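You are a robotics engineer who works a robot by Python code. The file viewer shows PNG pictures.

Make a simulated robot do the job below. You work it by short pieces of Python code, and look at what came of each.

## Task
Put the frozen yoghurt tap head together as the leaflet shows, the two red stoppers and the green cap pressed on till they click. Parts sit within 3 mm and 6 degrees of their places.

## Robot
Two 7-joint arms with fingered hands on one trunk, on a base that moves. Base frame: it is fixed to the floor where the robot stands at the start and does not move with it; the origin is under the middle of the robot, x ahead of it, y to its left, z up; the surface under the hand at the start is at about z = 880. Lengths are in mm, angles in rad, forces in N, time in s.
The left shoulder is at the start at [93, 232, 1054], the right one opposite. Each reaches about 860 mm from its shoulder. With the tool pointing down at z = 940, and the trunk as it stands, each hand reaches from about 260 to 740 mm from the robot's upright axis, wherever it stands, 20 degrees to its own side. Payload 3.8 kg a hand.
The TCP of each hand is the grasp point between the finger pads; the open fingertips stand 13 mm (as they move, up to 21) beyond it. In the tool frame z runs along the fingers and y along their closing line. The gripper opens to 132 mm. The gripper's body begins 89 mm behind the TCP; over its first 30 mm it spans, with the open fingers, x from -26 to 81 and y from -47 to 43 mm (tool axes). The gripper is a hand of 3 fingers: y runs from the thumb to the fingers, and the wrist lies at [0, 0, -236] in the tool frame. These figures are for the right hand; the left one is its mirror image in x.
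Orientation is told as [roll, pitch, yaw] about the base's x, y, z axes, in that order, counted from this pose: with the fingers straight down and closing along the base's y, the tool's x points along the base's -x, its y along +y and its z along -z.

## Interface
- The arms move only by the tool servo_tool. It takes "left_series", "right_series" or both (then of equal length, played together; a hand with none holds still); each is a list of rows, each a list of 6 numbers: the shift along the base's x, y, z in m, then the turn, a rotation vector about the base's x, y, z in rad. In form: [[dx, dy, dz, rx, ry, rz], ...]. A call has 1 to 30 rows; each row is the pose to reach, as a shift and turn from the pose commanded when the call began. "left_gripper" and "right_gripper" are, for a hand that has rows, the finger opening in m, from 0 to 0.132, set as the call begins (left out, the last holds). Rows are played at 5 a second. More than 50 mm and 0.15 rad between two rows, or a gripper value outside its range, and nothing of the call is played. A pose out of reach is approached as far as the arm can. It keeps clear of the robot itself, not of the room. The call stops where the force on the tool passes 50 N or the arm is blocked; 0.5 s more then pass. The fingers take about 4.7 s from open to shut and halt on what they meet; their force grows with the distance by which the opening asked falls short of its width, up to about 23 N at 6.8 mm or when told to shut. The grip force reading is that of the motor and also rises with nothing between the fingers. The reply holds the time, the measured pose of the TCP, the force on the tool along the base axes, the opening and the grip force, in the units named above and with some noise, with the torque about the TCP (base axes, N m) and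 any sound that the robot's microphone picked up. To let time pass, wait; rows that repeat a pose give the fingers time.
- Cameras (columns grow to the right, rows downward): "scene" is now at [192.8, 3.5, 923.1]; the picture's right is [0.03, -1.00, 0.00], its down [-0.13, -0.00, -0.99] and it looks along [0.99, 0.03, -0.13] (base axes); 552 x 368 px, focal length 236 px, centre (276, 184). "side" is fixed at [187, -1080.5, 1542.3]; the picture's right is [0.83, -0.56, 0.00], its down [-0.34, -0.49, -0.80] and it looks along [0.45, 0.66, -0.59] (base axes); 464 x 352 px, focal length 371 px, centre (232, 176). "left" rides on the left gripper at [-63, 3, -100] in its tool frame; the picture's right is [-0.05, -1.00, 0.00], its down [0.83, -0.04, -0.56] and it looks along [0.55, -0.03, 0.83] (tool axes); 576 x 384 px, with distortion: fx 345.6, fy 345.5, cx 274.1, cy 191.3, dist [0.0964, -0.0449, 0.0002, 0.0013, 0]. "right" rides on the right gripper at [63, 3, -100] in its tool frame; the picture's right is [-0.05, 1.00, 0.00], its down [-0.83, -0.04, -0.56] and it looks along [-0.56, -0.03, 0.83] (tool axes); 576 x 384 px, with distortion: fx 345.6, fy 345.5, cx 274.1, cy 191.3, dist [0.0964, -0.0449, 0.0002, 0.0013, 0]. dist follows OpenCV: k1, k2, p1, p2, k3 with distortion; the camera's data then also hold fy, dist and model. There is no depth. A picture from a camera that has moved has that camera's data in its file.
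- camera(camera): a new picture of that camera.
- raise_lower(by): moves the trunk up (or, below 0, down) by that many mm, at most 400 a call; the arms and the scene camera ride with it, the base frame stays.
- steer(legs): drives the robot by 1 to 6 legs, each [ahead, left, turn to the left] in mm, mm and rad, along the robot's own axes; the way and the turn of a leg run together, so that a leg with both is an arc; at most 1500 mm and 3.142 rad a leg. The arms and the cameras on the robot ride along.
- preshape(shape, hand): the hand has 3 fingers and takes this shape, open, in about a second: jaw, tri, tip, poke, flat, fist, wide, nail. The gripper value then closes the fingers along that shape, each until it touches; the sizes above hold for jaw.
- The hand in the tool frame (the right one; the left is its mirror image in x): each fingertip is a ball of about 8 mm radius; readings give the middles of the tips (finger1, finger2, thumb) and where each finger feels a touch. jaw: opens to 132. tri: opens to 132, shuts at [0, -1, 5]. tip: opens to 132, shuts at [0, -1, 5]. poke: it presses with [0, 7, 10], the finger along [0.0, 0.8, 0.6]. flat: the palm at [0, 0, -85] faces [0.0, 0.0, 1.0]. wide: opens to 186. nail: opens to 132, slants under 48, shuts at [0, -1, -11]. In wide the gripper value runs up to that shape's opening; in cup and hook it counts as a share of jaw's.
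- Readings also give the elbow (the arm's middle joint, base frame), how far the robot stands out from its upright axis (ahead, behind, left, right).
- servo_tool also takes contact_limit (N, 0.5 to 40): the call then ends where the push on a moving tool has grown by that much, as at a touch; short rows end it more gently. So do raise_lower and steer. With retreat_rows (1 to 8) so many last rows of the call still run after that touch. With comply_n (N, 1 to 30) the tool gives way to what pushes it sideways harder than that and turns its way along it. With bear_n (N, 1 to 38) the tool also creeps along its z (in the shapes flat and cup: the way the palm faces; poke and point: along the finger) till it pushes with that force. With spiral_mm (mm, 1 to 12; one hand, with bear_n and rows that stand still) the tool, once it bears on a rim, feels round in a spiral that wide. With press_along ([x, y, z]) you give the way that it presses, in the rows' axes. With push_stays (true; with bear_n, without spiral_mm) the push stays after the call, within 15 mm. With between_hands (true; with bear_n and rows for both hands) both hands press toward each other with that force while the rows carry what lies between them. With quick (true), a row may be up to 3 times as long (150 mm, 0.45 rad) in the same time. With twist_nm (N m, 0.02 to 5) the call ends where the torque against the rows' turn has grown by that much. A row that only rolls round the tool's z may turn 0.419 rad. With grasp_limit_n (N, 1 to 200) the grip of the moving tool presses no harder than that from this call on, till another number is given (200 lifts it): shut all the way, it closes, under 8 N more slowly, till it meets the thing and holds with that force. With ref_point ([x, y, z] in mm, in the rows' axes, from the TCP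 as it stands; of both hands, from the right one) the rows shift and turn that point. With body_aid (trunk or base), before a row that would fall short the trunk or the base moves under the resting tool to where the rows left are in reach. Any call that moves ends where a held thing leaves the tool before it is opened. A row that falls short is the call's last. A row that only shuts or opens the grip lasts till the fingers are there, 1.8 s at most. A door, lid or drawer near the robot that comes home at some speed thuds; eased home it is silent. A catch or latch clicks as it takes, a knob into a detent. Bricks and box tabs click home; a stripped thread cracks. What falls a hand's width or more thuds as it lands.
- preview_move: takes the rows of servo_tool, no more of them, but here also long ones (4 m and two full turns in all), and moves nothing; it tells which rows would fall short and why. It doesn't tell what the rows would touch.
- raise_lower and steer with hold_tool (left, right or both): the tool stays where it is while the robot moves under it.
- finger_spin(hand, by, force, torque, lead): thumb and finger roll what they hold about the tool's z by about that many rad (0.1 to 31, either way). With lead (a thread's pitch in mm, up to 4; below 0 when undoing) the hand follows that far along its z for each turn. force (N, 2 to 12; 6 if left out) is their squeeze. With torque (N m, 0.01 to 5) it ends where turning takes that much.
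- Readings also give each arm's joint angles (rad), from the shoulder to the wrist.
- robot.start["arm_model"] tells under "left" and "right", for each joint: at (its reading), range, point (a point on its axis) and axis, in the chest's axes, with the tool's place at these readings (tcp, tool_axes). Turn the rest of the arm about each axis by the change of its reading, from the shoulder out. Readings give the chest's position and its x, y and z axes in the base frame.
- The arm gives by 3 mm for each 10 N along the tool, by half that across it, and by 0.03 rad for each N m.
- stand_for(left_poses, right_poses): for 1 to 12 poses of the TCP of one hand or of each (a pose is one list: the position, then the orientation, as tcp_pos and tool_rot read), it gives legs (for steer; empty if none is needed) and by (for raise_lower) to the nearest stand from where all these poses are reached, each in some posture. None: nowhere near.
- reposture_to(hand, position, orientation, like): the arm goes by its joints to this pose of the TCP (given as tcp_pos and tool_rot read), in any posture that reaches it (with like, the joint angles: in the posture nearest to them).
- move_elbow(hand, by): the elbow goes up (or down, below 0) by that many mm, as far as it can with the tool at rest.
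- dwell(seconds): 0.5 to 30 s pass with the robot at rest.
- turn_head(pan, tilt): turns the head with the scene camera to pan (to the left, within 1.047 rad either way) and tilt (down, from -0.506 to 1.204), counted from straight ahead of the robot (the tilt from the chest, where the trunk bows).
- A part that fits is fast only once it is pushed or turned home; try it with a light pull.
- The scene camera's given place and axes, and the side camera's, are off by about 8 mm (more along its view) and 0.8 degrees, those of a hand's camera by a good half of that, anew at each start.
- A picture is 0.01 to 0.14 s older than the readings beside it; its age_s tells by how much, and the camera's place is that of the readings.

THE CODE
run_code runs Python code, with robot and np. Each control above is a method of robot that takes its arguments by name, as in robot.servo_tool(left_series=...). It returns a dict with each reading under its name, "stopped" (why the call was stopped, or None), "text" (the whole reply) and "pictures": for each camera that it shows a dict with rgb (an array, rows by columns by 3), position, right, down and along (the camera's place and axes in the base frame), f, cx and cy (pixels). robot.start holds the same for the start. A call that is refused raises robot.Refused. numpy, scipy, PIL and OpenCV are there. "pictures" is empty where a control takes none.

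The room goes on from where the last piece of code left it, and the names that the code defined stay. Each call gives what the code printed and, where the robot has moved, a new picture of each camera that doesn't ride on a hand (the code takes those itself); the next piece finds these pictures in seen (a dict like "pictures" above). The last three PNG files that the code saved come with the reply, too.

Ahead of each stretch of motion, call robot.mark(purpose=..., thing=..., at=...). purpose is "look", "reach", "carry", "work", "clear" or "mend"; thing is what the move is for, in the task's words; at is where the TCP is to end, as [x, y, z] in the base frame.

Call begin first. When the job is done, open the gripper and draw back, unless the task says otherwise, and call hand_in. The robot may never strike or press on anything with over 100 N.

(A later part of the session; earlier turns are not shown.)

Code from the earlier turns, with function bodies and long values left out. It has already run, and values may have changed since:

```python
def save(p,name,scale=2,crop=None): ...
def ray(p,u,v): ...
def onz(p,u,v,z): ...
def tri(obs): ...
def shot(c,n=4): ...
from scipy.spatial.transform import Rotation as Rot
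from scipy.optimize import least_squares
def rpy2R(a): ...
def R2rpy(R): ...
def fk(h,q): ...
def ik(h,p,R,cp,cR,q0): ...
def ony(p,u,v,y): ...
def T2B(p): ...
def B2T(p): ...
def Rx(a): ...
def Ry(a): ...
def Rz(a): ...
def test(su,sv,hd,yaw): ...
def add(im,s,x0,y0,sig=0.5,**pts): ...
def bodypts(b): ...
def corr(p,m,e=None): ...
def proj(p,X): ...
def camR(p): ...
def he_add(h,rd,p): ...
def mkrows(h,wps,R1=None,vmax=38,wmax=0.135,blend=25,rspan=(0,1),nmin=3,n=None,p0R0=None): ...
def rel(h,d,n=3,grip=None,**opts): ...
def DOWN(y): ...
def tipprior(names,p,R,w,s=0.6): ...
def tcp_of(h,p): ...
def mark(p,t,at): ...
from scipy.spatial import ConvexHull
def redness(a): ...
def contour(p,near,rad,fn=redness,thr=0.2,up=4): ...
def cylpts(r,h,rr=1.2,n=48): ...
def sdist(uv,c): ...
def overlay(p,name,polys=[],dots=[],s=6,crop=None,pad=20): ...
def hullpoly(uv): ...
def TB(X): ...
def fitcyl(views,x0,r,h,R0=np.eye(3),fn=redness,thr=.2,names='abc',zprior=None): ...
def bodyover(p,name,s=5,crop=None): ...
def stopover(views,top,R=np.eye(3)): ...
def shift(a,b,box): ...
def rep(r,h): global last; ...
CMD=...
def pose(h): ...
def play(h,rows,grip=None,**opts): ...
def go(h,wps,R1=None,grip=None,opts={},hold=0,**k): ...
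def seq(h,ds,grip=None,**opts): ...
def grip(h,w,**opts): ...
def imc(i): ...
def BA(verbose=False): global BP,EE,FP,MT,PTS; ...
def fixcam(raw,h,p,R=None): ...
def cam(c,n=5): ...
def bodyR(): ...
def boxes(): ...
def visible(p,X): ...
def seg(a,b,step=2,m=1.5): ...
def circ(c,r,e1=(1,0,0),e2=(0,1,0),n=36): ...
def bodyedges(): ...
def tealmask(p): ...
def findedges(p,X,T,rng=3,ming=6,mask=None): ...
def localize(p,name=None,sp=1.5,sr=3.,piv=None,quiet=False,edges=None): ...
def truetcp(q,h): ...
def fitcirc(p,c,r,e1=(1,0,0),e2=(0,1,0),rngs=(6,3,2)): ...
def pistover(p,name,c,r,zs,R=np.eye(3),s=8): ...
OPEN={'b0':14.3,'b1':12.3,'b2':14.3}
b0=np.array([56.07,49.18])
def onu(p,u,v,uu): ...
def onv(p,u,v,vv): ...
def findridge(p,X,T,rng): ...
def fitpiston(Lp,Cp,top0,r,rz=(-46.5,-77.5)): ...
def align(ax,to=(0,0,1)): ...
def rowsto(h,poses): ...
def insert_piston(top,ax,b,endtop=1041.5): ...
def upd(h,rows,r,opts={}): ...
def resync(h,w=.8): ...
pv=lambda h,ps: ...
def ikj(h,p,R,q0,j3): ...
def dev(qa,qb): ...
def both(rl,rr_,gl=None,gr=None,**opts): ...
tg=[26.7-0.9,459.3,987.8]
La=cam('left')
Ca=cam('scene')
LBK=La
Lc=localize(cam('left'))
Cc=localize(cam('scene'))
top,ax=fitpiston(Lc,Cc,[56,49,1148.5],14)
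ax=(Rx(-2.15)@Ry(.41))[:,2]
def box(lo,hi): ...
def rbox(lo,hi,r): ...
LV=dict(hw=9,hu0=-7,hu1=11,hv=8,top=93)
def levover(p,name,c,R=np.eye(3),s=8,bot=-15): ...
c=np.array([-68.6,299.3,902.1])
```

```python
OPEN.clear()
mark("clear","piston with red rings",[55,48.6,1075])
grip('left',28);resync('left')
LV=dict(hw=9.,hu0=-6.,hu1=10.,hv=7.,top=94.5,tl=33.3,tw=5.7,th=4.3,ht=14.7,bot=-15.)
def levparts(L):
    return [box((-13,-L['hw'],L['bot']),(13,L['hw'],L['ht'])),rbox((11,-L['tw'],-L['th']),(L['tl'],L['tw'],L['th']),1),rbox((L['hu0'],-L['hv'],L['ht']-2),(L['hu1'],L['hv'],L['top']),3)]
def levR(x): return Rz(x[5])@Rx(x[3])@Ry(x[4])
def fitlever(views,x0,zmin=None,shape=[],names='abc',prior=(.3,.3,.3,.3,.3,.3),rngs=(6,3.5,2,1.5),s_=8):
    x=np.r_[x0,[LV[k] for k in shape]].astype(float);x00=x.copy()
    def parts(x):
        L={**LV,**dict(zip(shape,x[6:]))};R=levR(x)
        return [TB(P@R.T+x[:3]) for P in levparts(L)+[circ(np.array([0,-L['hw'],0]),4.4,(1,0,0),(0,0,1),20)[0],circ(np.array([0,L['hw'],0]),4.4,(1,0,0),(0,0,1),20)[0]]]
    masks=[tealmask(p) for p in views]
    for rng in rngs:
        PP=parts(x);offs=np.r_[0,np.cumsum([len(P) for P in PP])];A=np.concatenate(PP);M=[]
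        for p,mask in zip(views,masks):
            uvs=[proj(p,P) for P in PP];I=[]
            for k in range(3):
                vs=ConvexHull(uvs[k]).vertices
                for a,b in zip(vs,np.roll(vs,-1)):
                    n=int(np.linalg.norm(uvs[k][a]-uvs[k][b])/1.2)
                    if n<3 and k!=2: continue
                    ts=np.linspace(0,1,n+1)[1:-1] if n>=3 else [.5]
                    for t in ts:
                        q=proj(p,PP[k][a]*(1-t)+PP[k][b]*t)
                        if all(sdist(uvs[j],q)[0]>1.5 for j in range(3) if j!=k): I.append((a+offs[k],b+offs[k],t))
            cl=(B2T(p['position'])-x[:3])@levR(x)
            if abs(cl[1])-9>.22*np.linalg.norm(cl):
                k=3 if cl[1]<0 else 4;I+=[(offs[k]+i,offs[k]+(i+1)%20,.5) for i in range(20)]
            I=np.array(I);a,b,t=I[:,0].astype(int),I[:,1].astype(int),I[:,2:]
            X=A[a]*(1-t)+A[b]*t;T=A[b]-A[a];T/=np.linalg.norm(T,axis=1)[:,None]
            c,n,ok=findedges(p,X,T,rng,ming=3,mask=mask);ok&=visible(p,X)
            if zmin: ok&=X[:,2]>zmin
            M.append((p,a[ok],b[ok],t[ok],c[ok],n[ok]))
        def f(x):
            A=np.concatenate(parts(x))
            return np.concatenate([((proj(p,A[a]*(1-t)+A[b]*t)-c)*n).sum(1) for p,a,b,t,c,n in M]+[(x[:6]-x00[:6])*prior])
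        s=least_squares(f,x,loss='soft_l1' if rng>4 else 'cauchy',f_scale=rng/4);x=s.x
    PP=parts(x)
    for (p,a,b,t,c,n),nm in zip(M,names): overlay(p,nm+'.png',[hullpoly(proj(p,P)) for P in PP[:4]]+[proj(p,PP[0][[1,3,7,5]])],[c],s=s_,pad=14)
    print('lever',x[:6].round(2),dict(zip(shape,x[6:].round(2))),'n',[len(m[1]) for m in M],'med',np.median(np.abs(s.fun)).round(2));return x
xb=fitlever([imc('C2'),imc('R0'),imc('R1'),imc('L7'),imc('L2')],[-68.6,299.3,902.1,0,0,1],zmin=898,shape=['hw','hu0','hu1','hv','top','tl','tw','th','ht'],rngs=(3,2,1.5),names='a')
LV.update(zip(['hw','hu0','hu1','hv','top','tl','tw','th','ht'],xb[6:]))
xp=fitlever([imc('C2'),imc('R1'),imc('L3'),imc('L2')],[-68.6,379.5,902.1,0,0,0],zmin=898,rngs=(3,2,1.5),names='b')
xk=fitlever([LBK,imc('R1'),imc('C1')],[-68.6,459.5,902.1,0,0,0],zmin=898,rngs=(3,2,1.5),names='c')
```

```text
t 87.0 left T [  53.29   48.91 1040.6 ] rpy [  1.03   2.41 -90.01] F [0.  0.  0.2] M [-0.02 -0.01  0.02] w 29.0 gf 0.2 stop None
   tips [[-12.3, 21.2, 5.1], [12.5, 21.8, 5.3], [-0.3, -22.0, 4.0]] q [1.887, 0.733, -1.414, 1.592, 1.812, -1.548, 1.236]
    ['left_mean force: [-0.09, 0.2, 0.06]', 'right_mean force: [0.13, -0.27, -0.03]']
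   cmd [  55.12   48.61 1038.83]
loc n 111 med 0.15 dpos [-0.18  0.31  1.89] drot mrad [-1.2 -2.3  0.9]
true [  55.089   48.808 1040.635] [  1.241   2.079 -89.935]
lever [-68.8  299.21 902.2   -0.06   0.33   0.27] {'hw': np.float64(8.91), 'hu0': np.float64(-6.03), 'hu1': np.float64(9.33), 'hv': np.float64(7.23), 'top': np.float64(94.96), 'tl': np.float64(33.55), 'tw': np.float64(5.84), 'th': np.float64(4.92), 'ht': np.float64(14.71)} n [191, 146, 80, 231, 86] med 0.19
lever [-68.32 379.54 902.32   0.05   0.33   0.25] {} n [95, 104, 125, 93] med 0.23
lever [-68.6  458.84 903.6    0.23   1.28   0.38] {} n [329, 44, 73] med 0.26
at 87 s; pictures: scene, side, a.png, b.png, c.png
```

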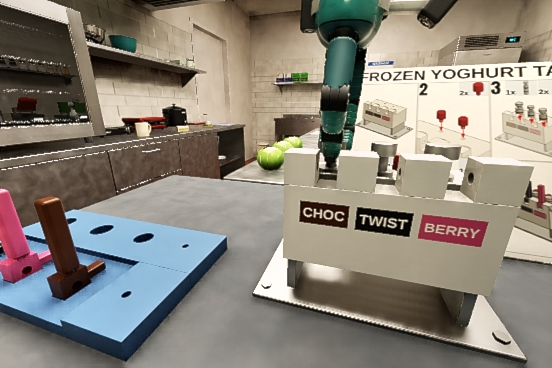

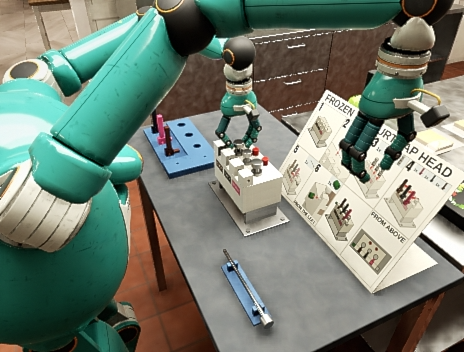

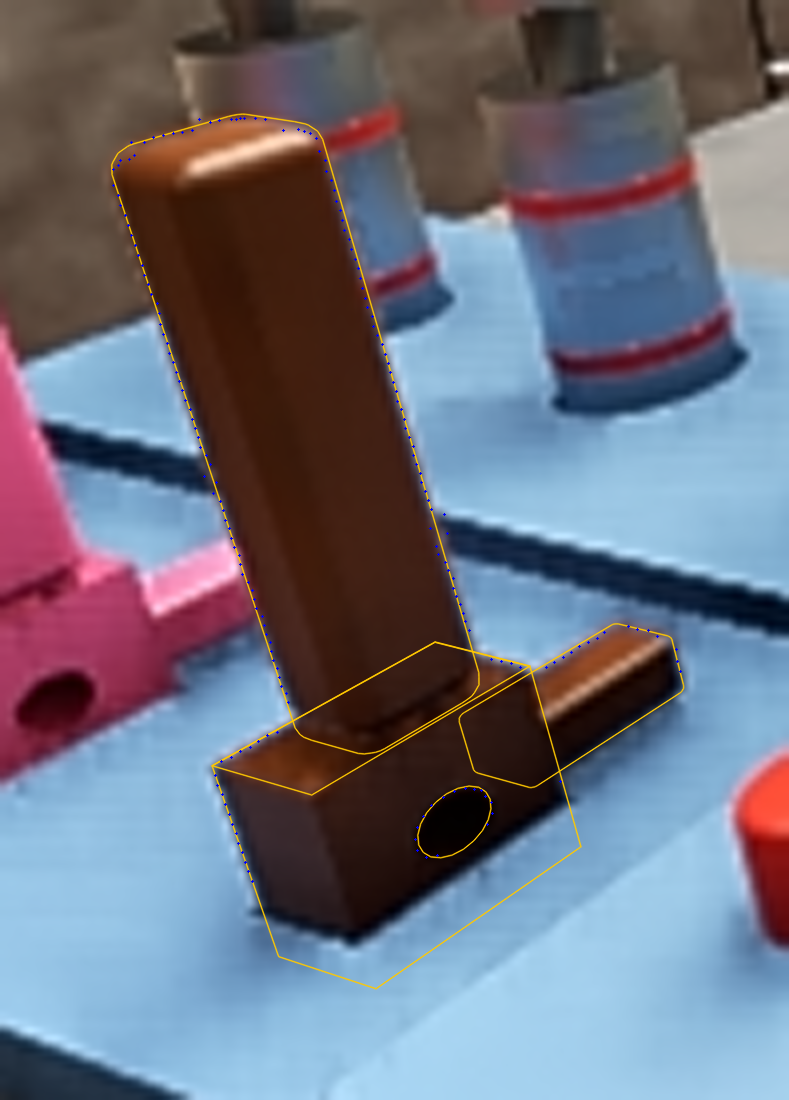

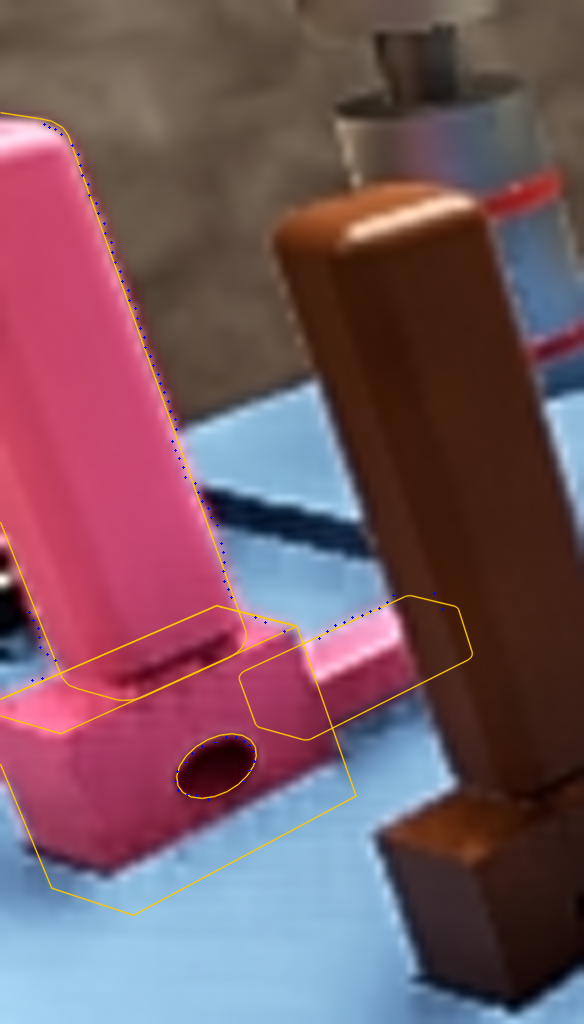

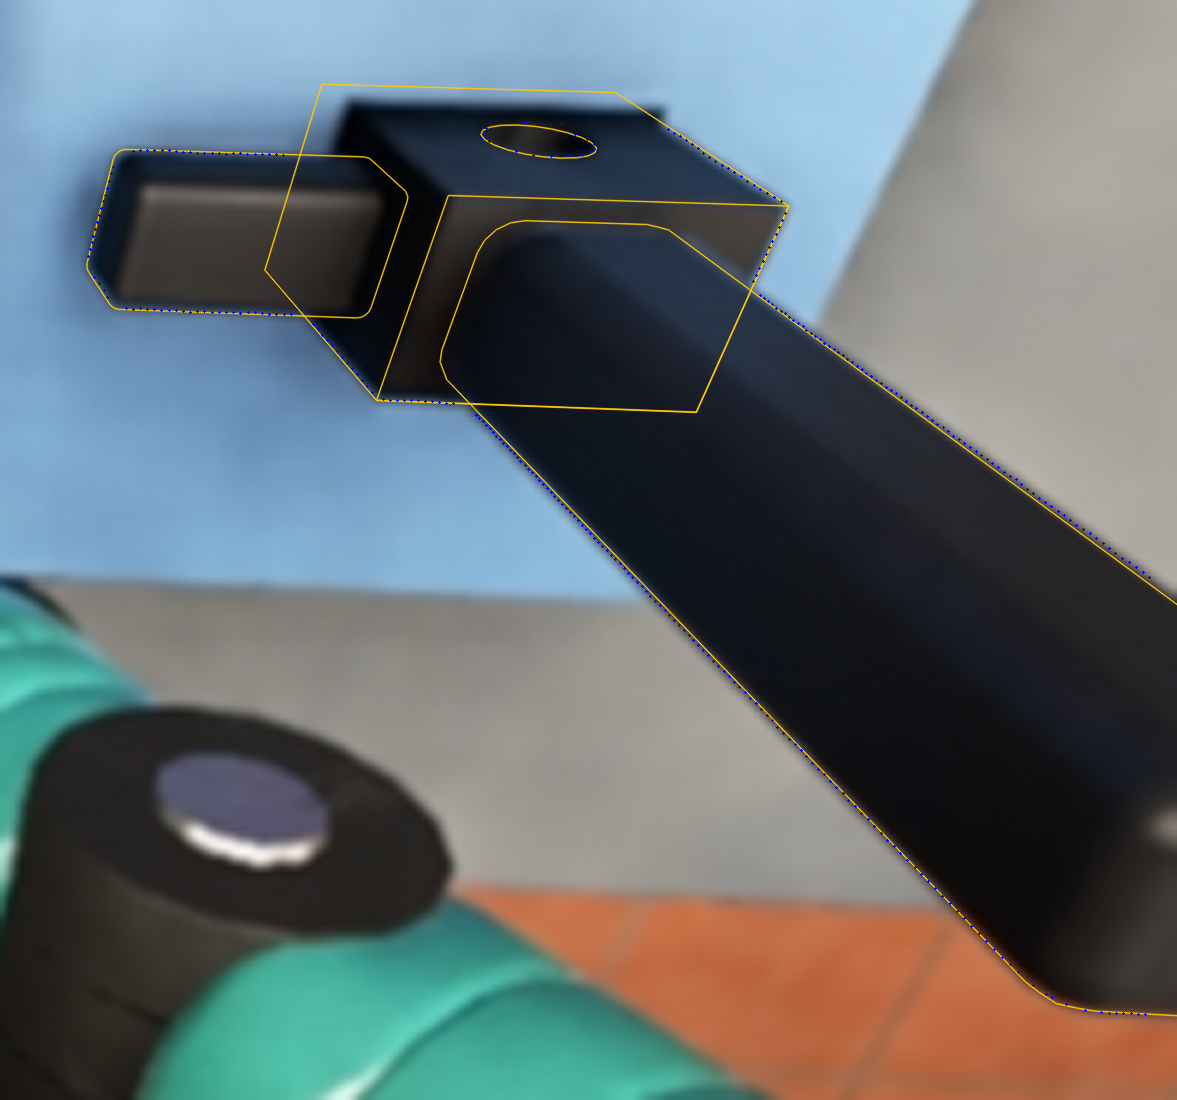

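```python
tg=[-66.7,379.4,967]
mark("reach","pink lever",tg)
c=CMD['left'][0]
go('left',[[c[0],c[1],1090],[tg[0],tg[1],1050],tg],DOWN(-90),grip=30,blend=[26,36],rspan=(.1,.7))
La=cam('left');Ca=cam('scene')
x=fitlever([La],[-68.3,379.5,902.2,0,0,0],zmin=898,prior=(.3,.3,10,10,3,.3));save(La,'b.png',2.4)
```

```text
t 90.9 left T [-66.55 380.36 965.8 ] rpy [  0.11   0.23 -90.3 ] F [-0.8 -0.2 -0.3] M [ 0.01 -0.02  0.  ] w 28.4 gf 0.1 stop None
   tips [[-12.8, 23.0, 5.1], [12.0, 22.1, 4.5], [0.6, -24.0, 5.5]] q [1.44, 1.775, -1.4, 2.18, 1.716, -1.312, 0.702]
   cmd [-66.7 379.4 967. ]
lever [-68.66 379.12 904.51   0.25   0.52   0.22] {} n [357] med 0.12
at 91 s; pictures: scene, side, a.png, b.png
```

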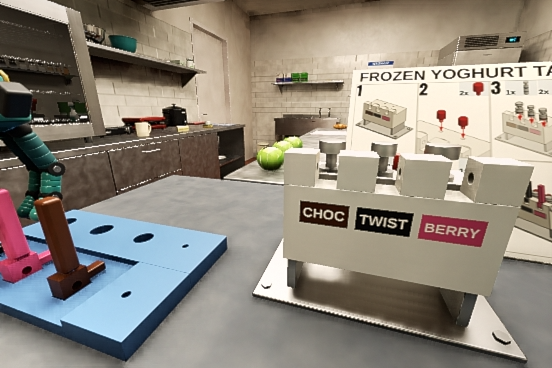

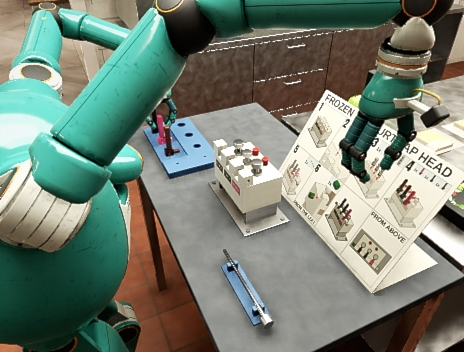

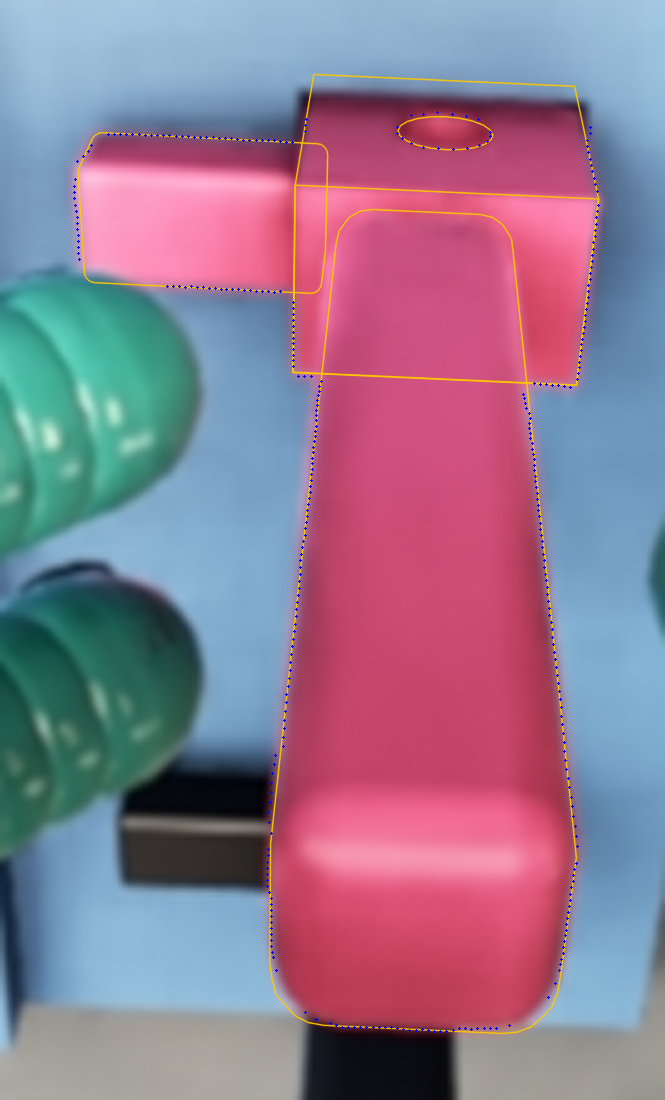

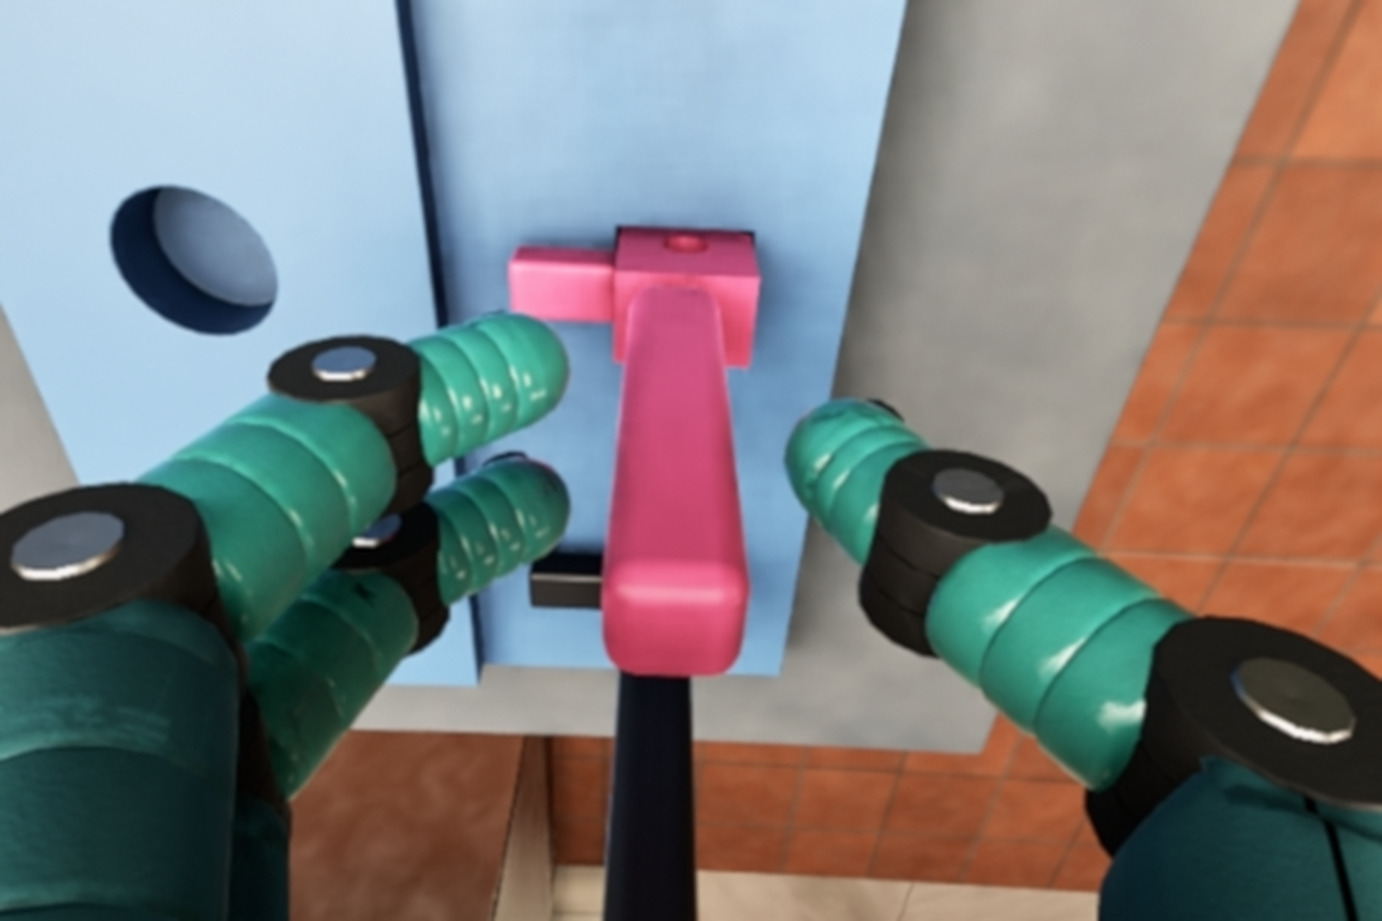

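```python
grip('left',0,grasp_limit_n=12)
Lb=cam('left');x1=fitlever([Lb],x,zmin=900,prior=(.3,.3,3,.3,.3,.3));save(Lb,'b.png',2.4)
```

```text
t 92.4 left T [-66.55 380.36 965.8 ] rpy [  0.11   0.23 -90.41] F [0.5 0.1 1. ] M [ 0.04  0.01 -0.02] w 10.1 gf 12.0 stop None
   tips [[-12.7, 12.6, 5.2], [12.0, 13.5, 5.1], [0.4, -12.6, 3.8]] q [1.44, 1.775, -1.4, 2.18, 1.716, -1.311, 0.702]
    ['left_mean force: [-0.09, -0.2, 0.33]', 'left_touch: [[-7.0, 10.3, 4.5], [8.6, 9.4, 5.1], [-1.0, -7.0, 3.3]]', 'right_mean force: [0.0, -0.11, 0.02]']
   cmd [-66.7 379.4 967. ]
lever [-69.04 379.15 906.06   0.34   1.49   3.06] {} n [245] med 0.12
at 92 s; pictures: scene, side, a.png, b.png
```

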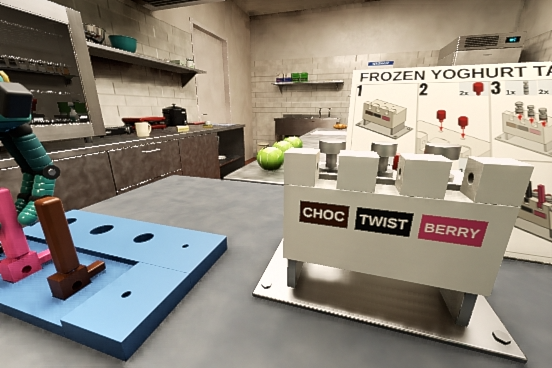

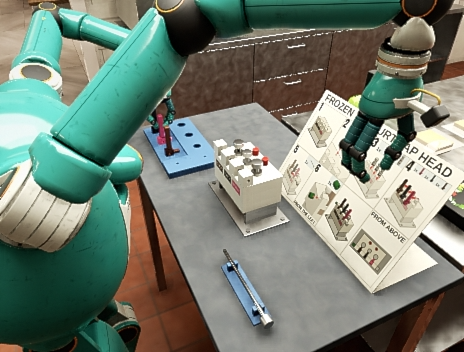

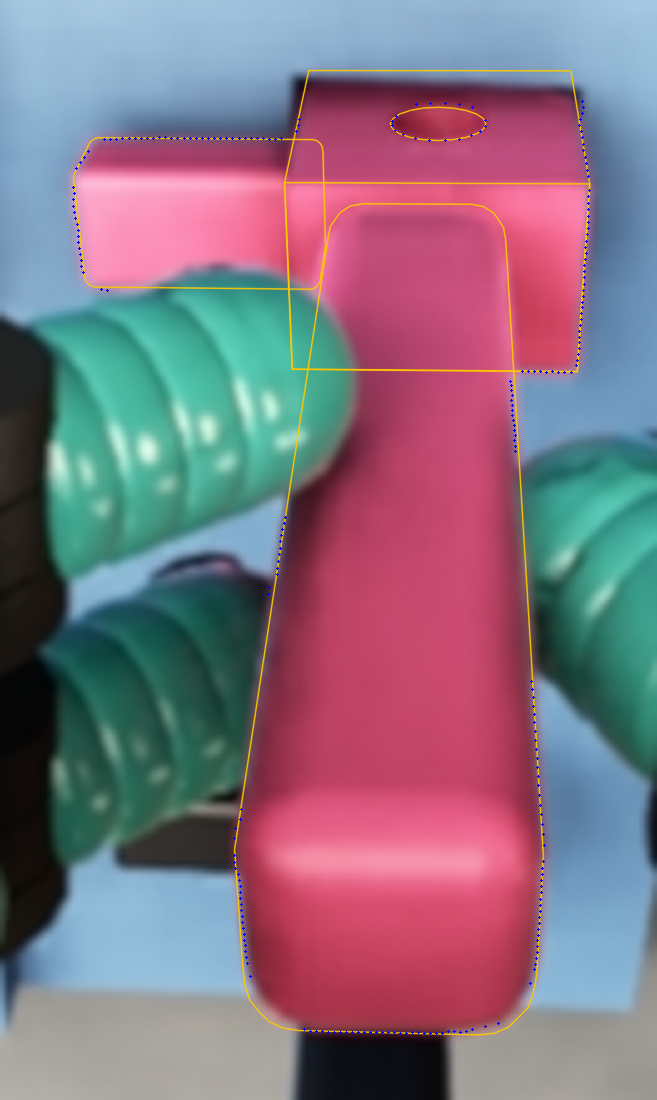

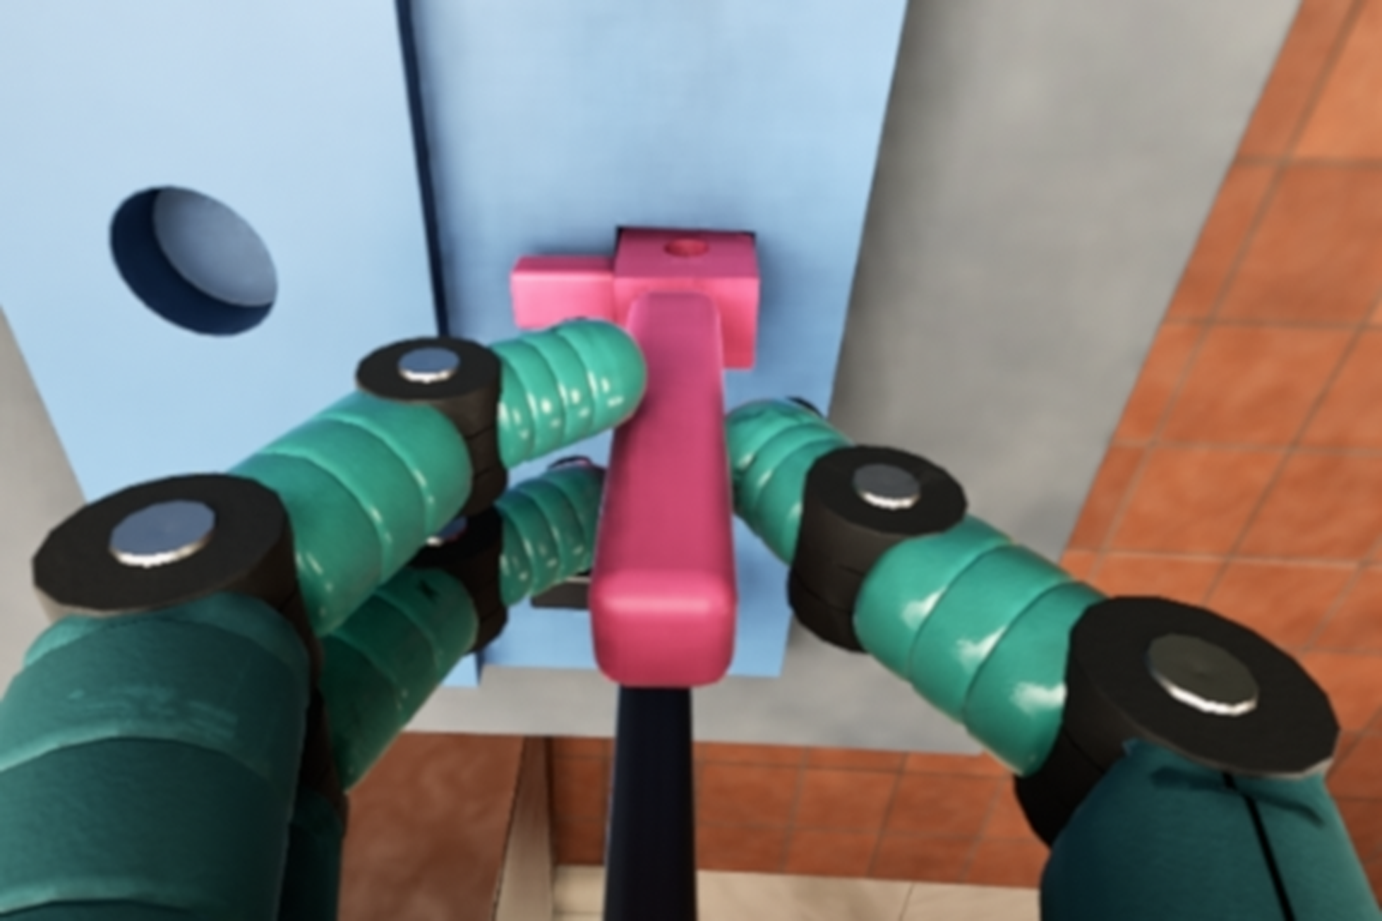

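```python
def handfor(x,pos,R=np.eye(3)):
    p0,R0=pose('left');dR=R@levR(x).T;return np.array(pos,float)+dR@(p0-x[:3]),dR@R0
def carried(x,old):
    p1,R1=pose('left');dR=R1@old[1].T;R=dR@levR(x);e=Rot.from_matrix(R).as_euler('ZXY',degrees=True);return np.r_[p1+dR@(x[:3]-old[0]),e[1],e[2],e[0]]
SL={'brown':49.2,'black':-0.85,'pink':-50.9}
print([B2T(PTS[f'ef{i}']).round(2) for i in range(8)],B2T(last['right_elbow']))
p,R=handfor(x1,[-41,SL['pink'],1028.5])
wps=[[-66.7,379.4,p[2]+6],[p[0]-6,140,p[2]+3],p]
t=robot.preview_move(left_series=mkrows('left',wps,R,blend=[45,80],rspan=(.2,.9)))['text'];print(t)
if t.startswith('every'):
    mark("carry","pink lever",[16,SL['pink'],1088])
    old=pose('left');go('left',wps,R,blend=[45,80],rspan=(.2,.9))
    Lc=localize(cam('left'));Cc=localize(cam('scene'));Rc=localize(cam('right'))
    x2=fitlever([Lc,Cc,Rc],carried(x1,old),shape=['bot'],rngs=(7,5,3.5,2,1.5))
```

```text
[array([   1.14,   87.18, 1010.52]), array([   1.09,   58.88, 1010.52]), array([   1.06,   39.74, 1010.52]), array([   1.01,    8.83, 1010.52]), array([   0.97,  -10.31, 1010.52]), array([   0.92,  -41.22, 1010.52]), array([   0.89,  -60.36, 1010.52]), array([   0.84,  -88.66, 1010.52])] [-134.34  -161.161 1406.6  ]
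every row is in reach
left fingertips at the last pose, as now bent (base frame): [[563.0, -507.0, 1084.0], [569.0, -484.0, 1084.0], [540.0, -490.0, 1084.0]]
t 96.8 left T [ -39.52  -50.74 1088.3 ] rpy [  1.66  -0.11 -93.56] F [-0.4  0.2 -0.9] M [0.01 0.03 0.  ] w 9.4 gf 8.6 stop None
   tips [[-12.7, 12.6, 5.2], [12.0, 13.5, 5.1], [0.4, -12.6, 3.8]] q [2.037, 0.571, -1.326, 1.707, 1.916, -1.541, 1.504]
    ['left_touch: [[-6.0, 10.6, 5.4], [9.5, 9.1, 4.2], [0.4, -7.2, 4.3]]']
   cmd [ -40.24  -50.41 1089.48]
loc n 367 med 0.24 dpos [-1.02 -0.25 -1.69] drot mrad [ 1.4 -4.9 -7.5]
loc n 554 med 0.23 dpos [ 0.27  0.52 -0.23] drot mrad [-1.4 -1.9 -0.9]
loc n 405 med 0.17 dpos [-0.94  0.76  0.41] drot mrad [ 1.1 -0.7  2. ]
lever [ -41.38  -50.08 1025.39   -0.07    0.51    1.37] {'bot': np.float64(-11.65)} n [266, 302, 141] med 0.3
at 97 s; pictures: scene, side, a.png, b.png, c.png
```

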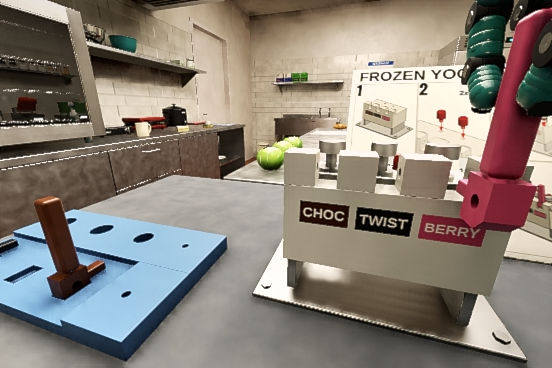

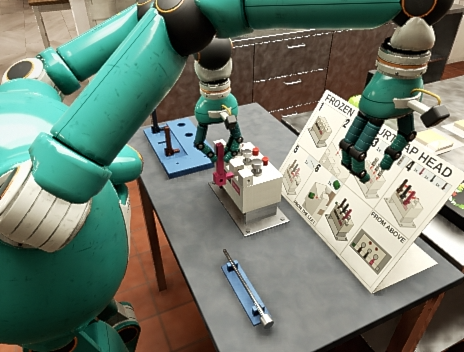

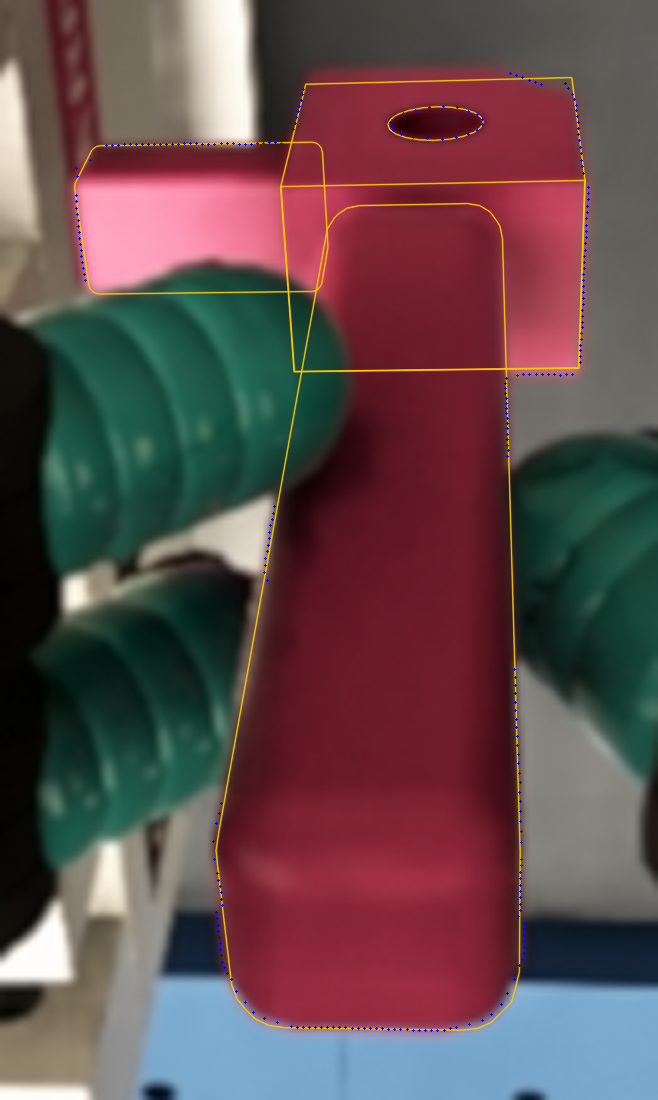

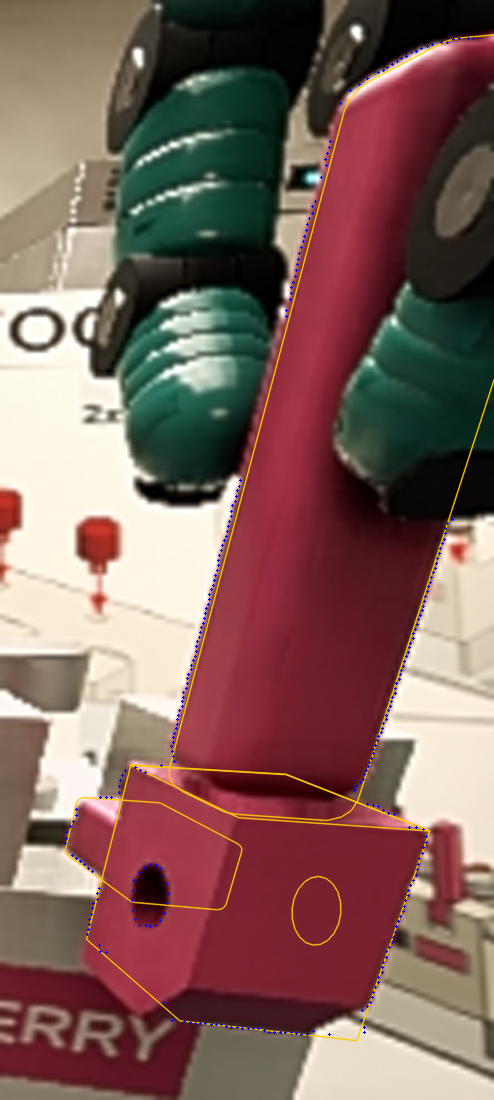

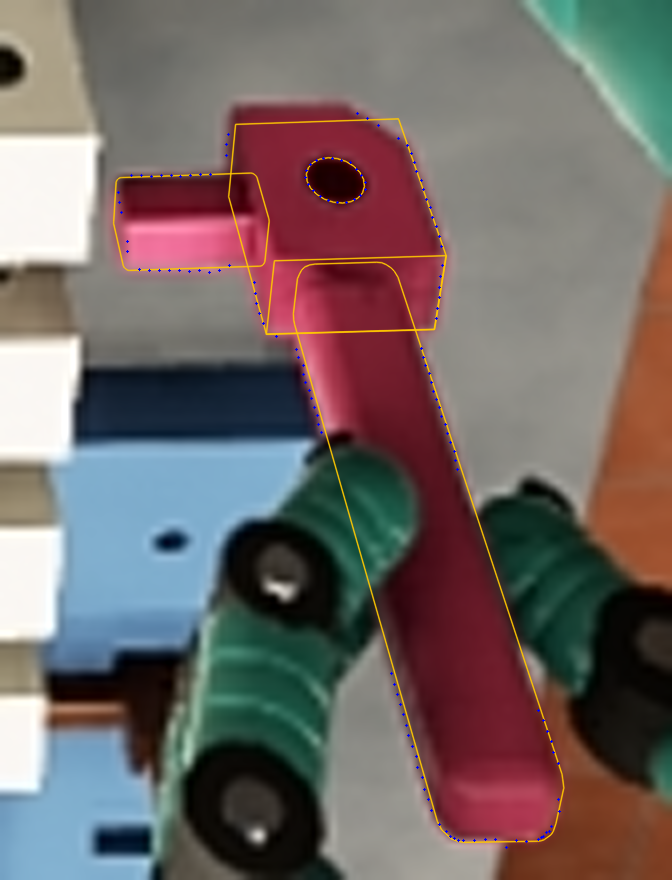

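```python
LV.update(bot=-15.,ch=6.,hr=2.5)
def levparts(L):
    w=L['hw'];hub=np.array([[-13,-w,L['bot']+L['ch']],[-13,-w,L['ht']],[-13,w,L['bot']+L['ch']],[-13,w,L['ht']],[13,-w,L['bot']],[13,-w,L['ht']],[13,w,L['bot']],[13,w,L['ht']],[-13+L['ch'],-w,L['bot']],[-13+L['ch'],w,L['bot']]])
    return [hub,rbox((11,-L['tw'],-L['th']),(L['tl'],L['tw'],L['th']),1),rbox((L['hu0'],-L['hv'],L['ht']-2),(L['hu1'],L['hv'],L['top']),L['hr'])]
sh=['hw','hu0','hu1','hv','top','tl','tw','th','ht','bot','ch','hr']
x2=fitlever([Lc,Cc,Rc],x2[:6],shape=sh,rngs=(3,2,1.5,1.5));LV.update(zip(sh,x2[6:]))
```

```text
lever [ -41.44  -50.01 1025.53   -0.11    0.39    0.92] {'hw': np.float64(9.05), 'hu0': np.float64(-5.84), 'hu1': np.float64(9.89), 'hv': np.float64(7.85), 'top': np.float64(94.64), 'tl': np.float64(33.72), 'tw': np.float64(5.79), 'th': np.float64(4.98), 'ht': np.float64(14.94), 'bot': np.float64(-15.35), 'ch': np.float64(8.27), 'hr': np.float64(3.84)} n [308, 315, 151] med 0.12
at 97 s; pictures: a.png, b.png, c.png
```

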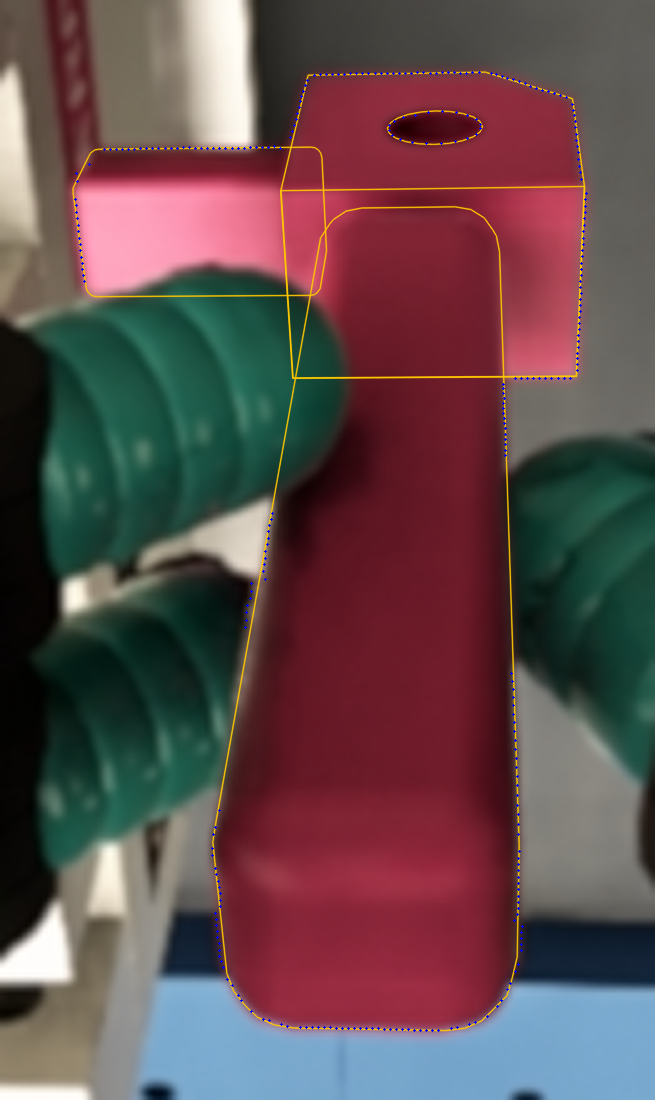

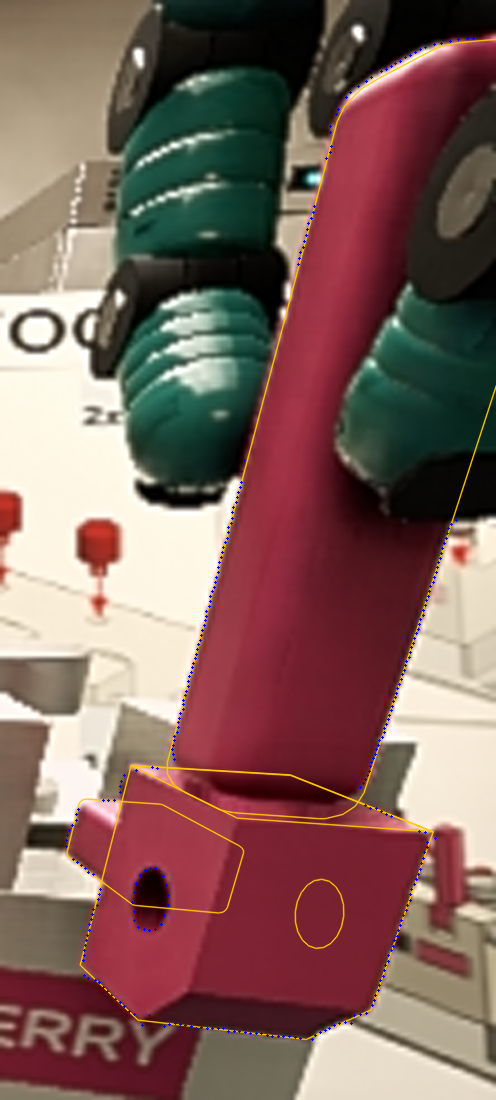

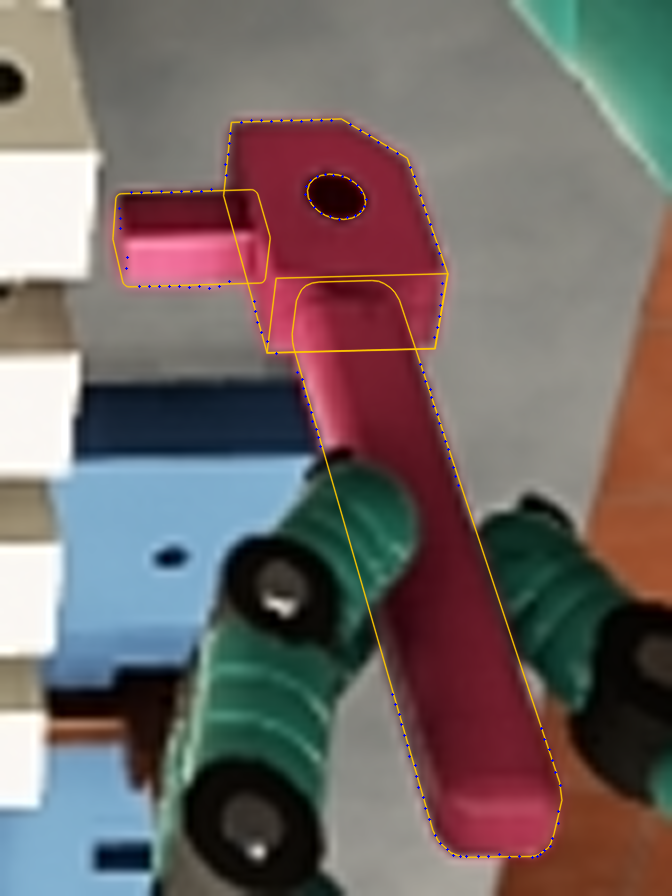

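```python
SL={'brown':49.3,'black':-0.75,'pink':-50.8}
def see_lever(xg,**k):
    global Lc,Cc,Rc
    Lc=localize(cam('left',4),quiet=True);Cc=localize(cam('scene',4),quiet=True);Rc=localize(cam('right',4),quiet=True)
    return fitlever([Lc,Cc,Rc],xg,**k)
x2=x2[:6]
p,R=handfor(x2,[-14.5,SL['pink'],1026.8]);old=pose('left')
go('left',[p],R,vmax=9,rspan=(0,.6))
x3=see_lever(carried(x2,old),rngs=(4,2.5,1.5))
```

```text
t 98.1 left T [ -14.49  -51.47 1089.7 ] rpy [  2.06   0.17 -94.08] F [ 0.6  0.2 -0.4] M [-0.02  0.04 -0.03] w 9.4 gf 8.6 stop None
   tips [[-12.7, 12.6, 5.2], [12.0, 13.5, 5.1], [0.4, -12.6, 3.8]] q [2.035, 0.555, -1.351, 1.613, 1.908, -1.546, 1.414]
    ['left_touch: [[-6.1, 9.5, 5.2], [9.3, 9.5, 5.6], [0.8, -7.1, 4.0]]']
   cmd [ -13.74  -51.34 1090.76]
lever [ -14.26  -51.12 1026.58   -0.08    0.05    0.44] {} n [277, 250, 121] med 0.2
at 98 s; pictures: scene, side, a.png, b.png, c.png
```

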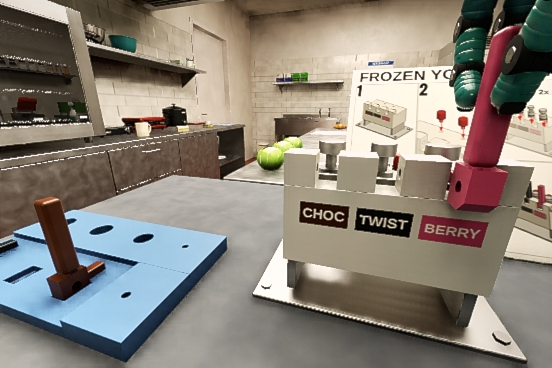

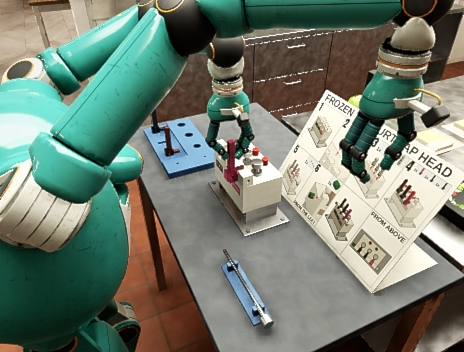

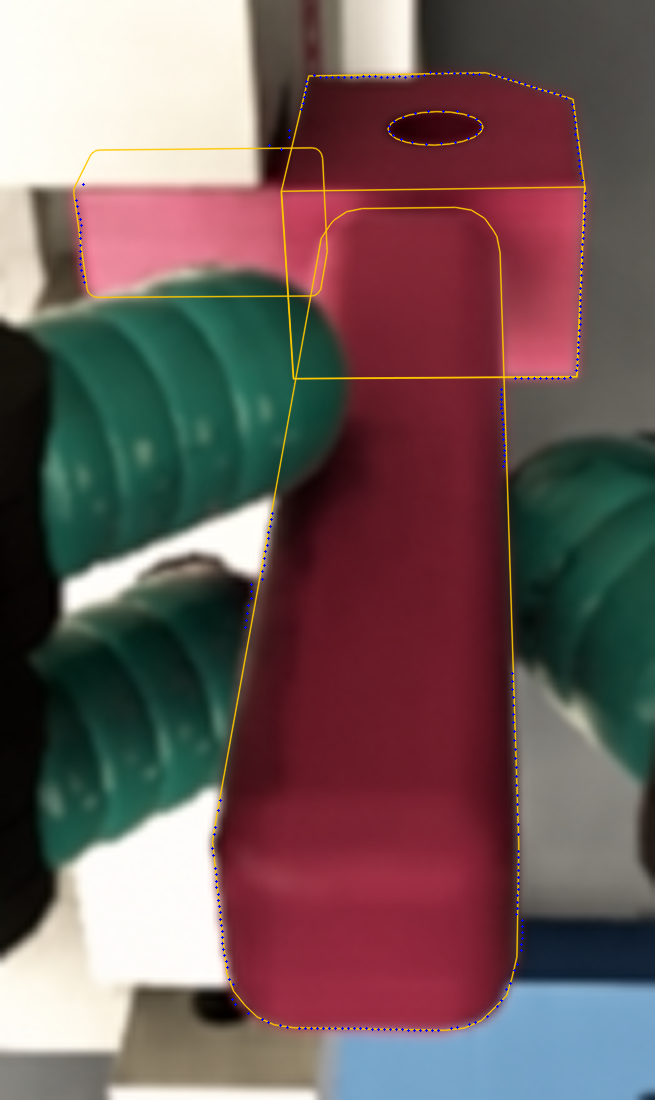

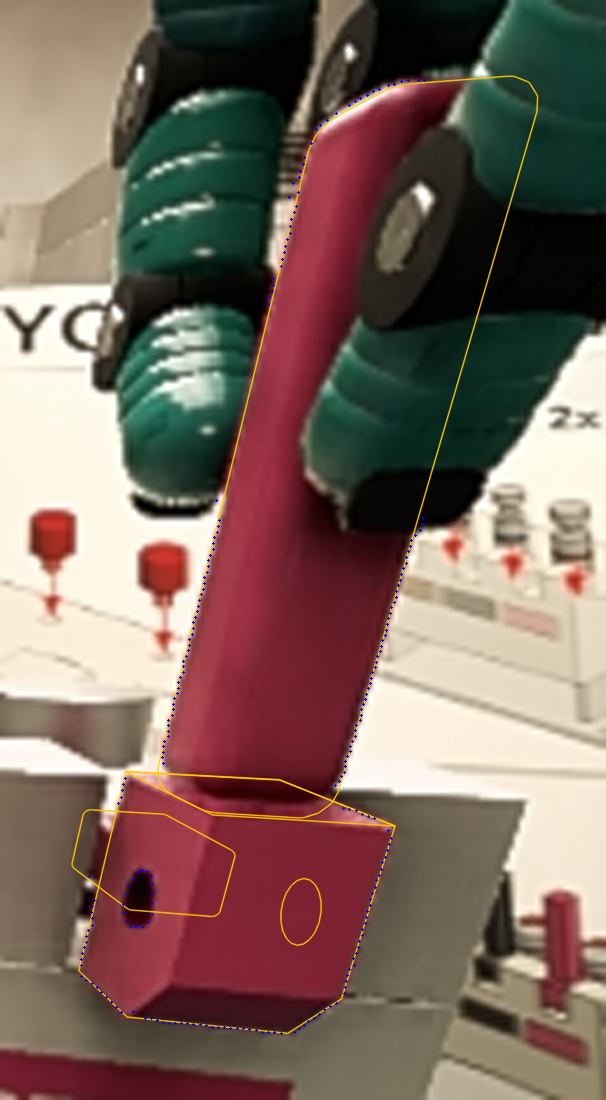

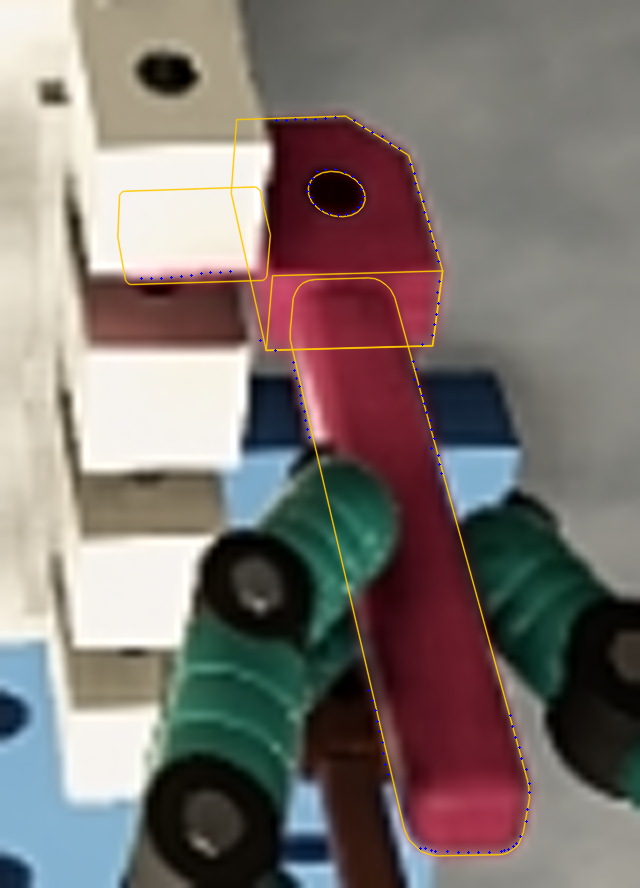

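```python
def slide_lever(x,v,us):
    ps=[handfor(x,[u,v,1026.7]) for u in us]+[handfor(x,[13.7,v,1026.3]),handfor(x,[14.05,v,1025.8]),handfor(x,[14.05,v,1025.3])]
    old=pose('left');play('left',rowsto('left',ps),contact_limit=3.5);return carried(x,old)
mark("work","pink lever",[15,SL['pink'],1089.5])
xg=slide_lever(x3,SL['pink'],[-13.3,-11.5,-9,-5,-0.5,4,8.5,12])
x4=see_lever(xg,rngs=(4,2.5,1.5))
```

```text
t 100.4 left T [  13.69  -51.58 1087.9 ] rpy [  2.12   0.06 -94.54] F [-0.1  0.6  0.1] M [ 0.01 -0.01 -0.01] w 9.4 gf 8.5 stop None
   tips [[-11.4, 12.6, 5.6], [12.0, 13.5, 5.1], [0.4, -12.6, 3.8]] q [2.019, 0.532, -1.356, 1.506, 1.887, -1.566, 1.316]
    ['left_touch: [[-6.3, 9.9, 4.8], [10.0, 9.5, 5.1], [1.2, -6.8, 3.7]]']
   cmd [  14.51  -51.11 1089.48]
lever [  13.78  -50.69 1025.99   -0.31    0.36   -0.16] {} n [215, 141, 94] med 0.2
at 100 s; pictures: scene, side, a.png, b.png, c.png
```

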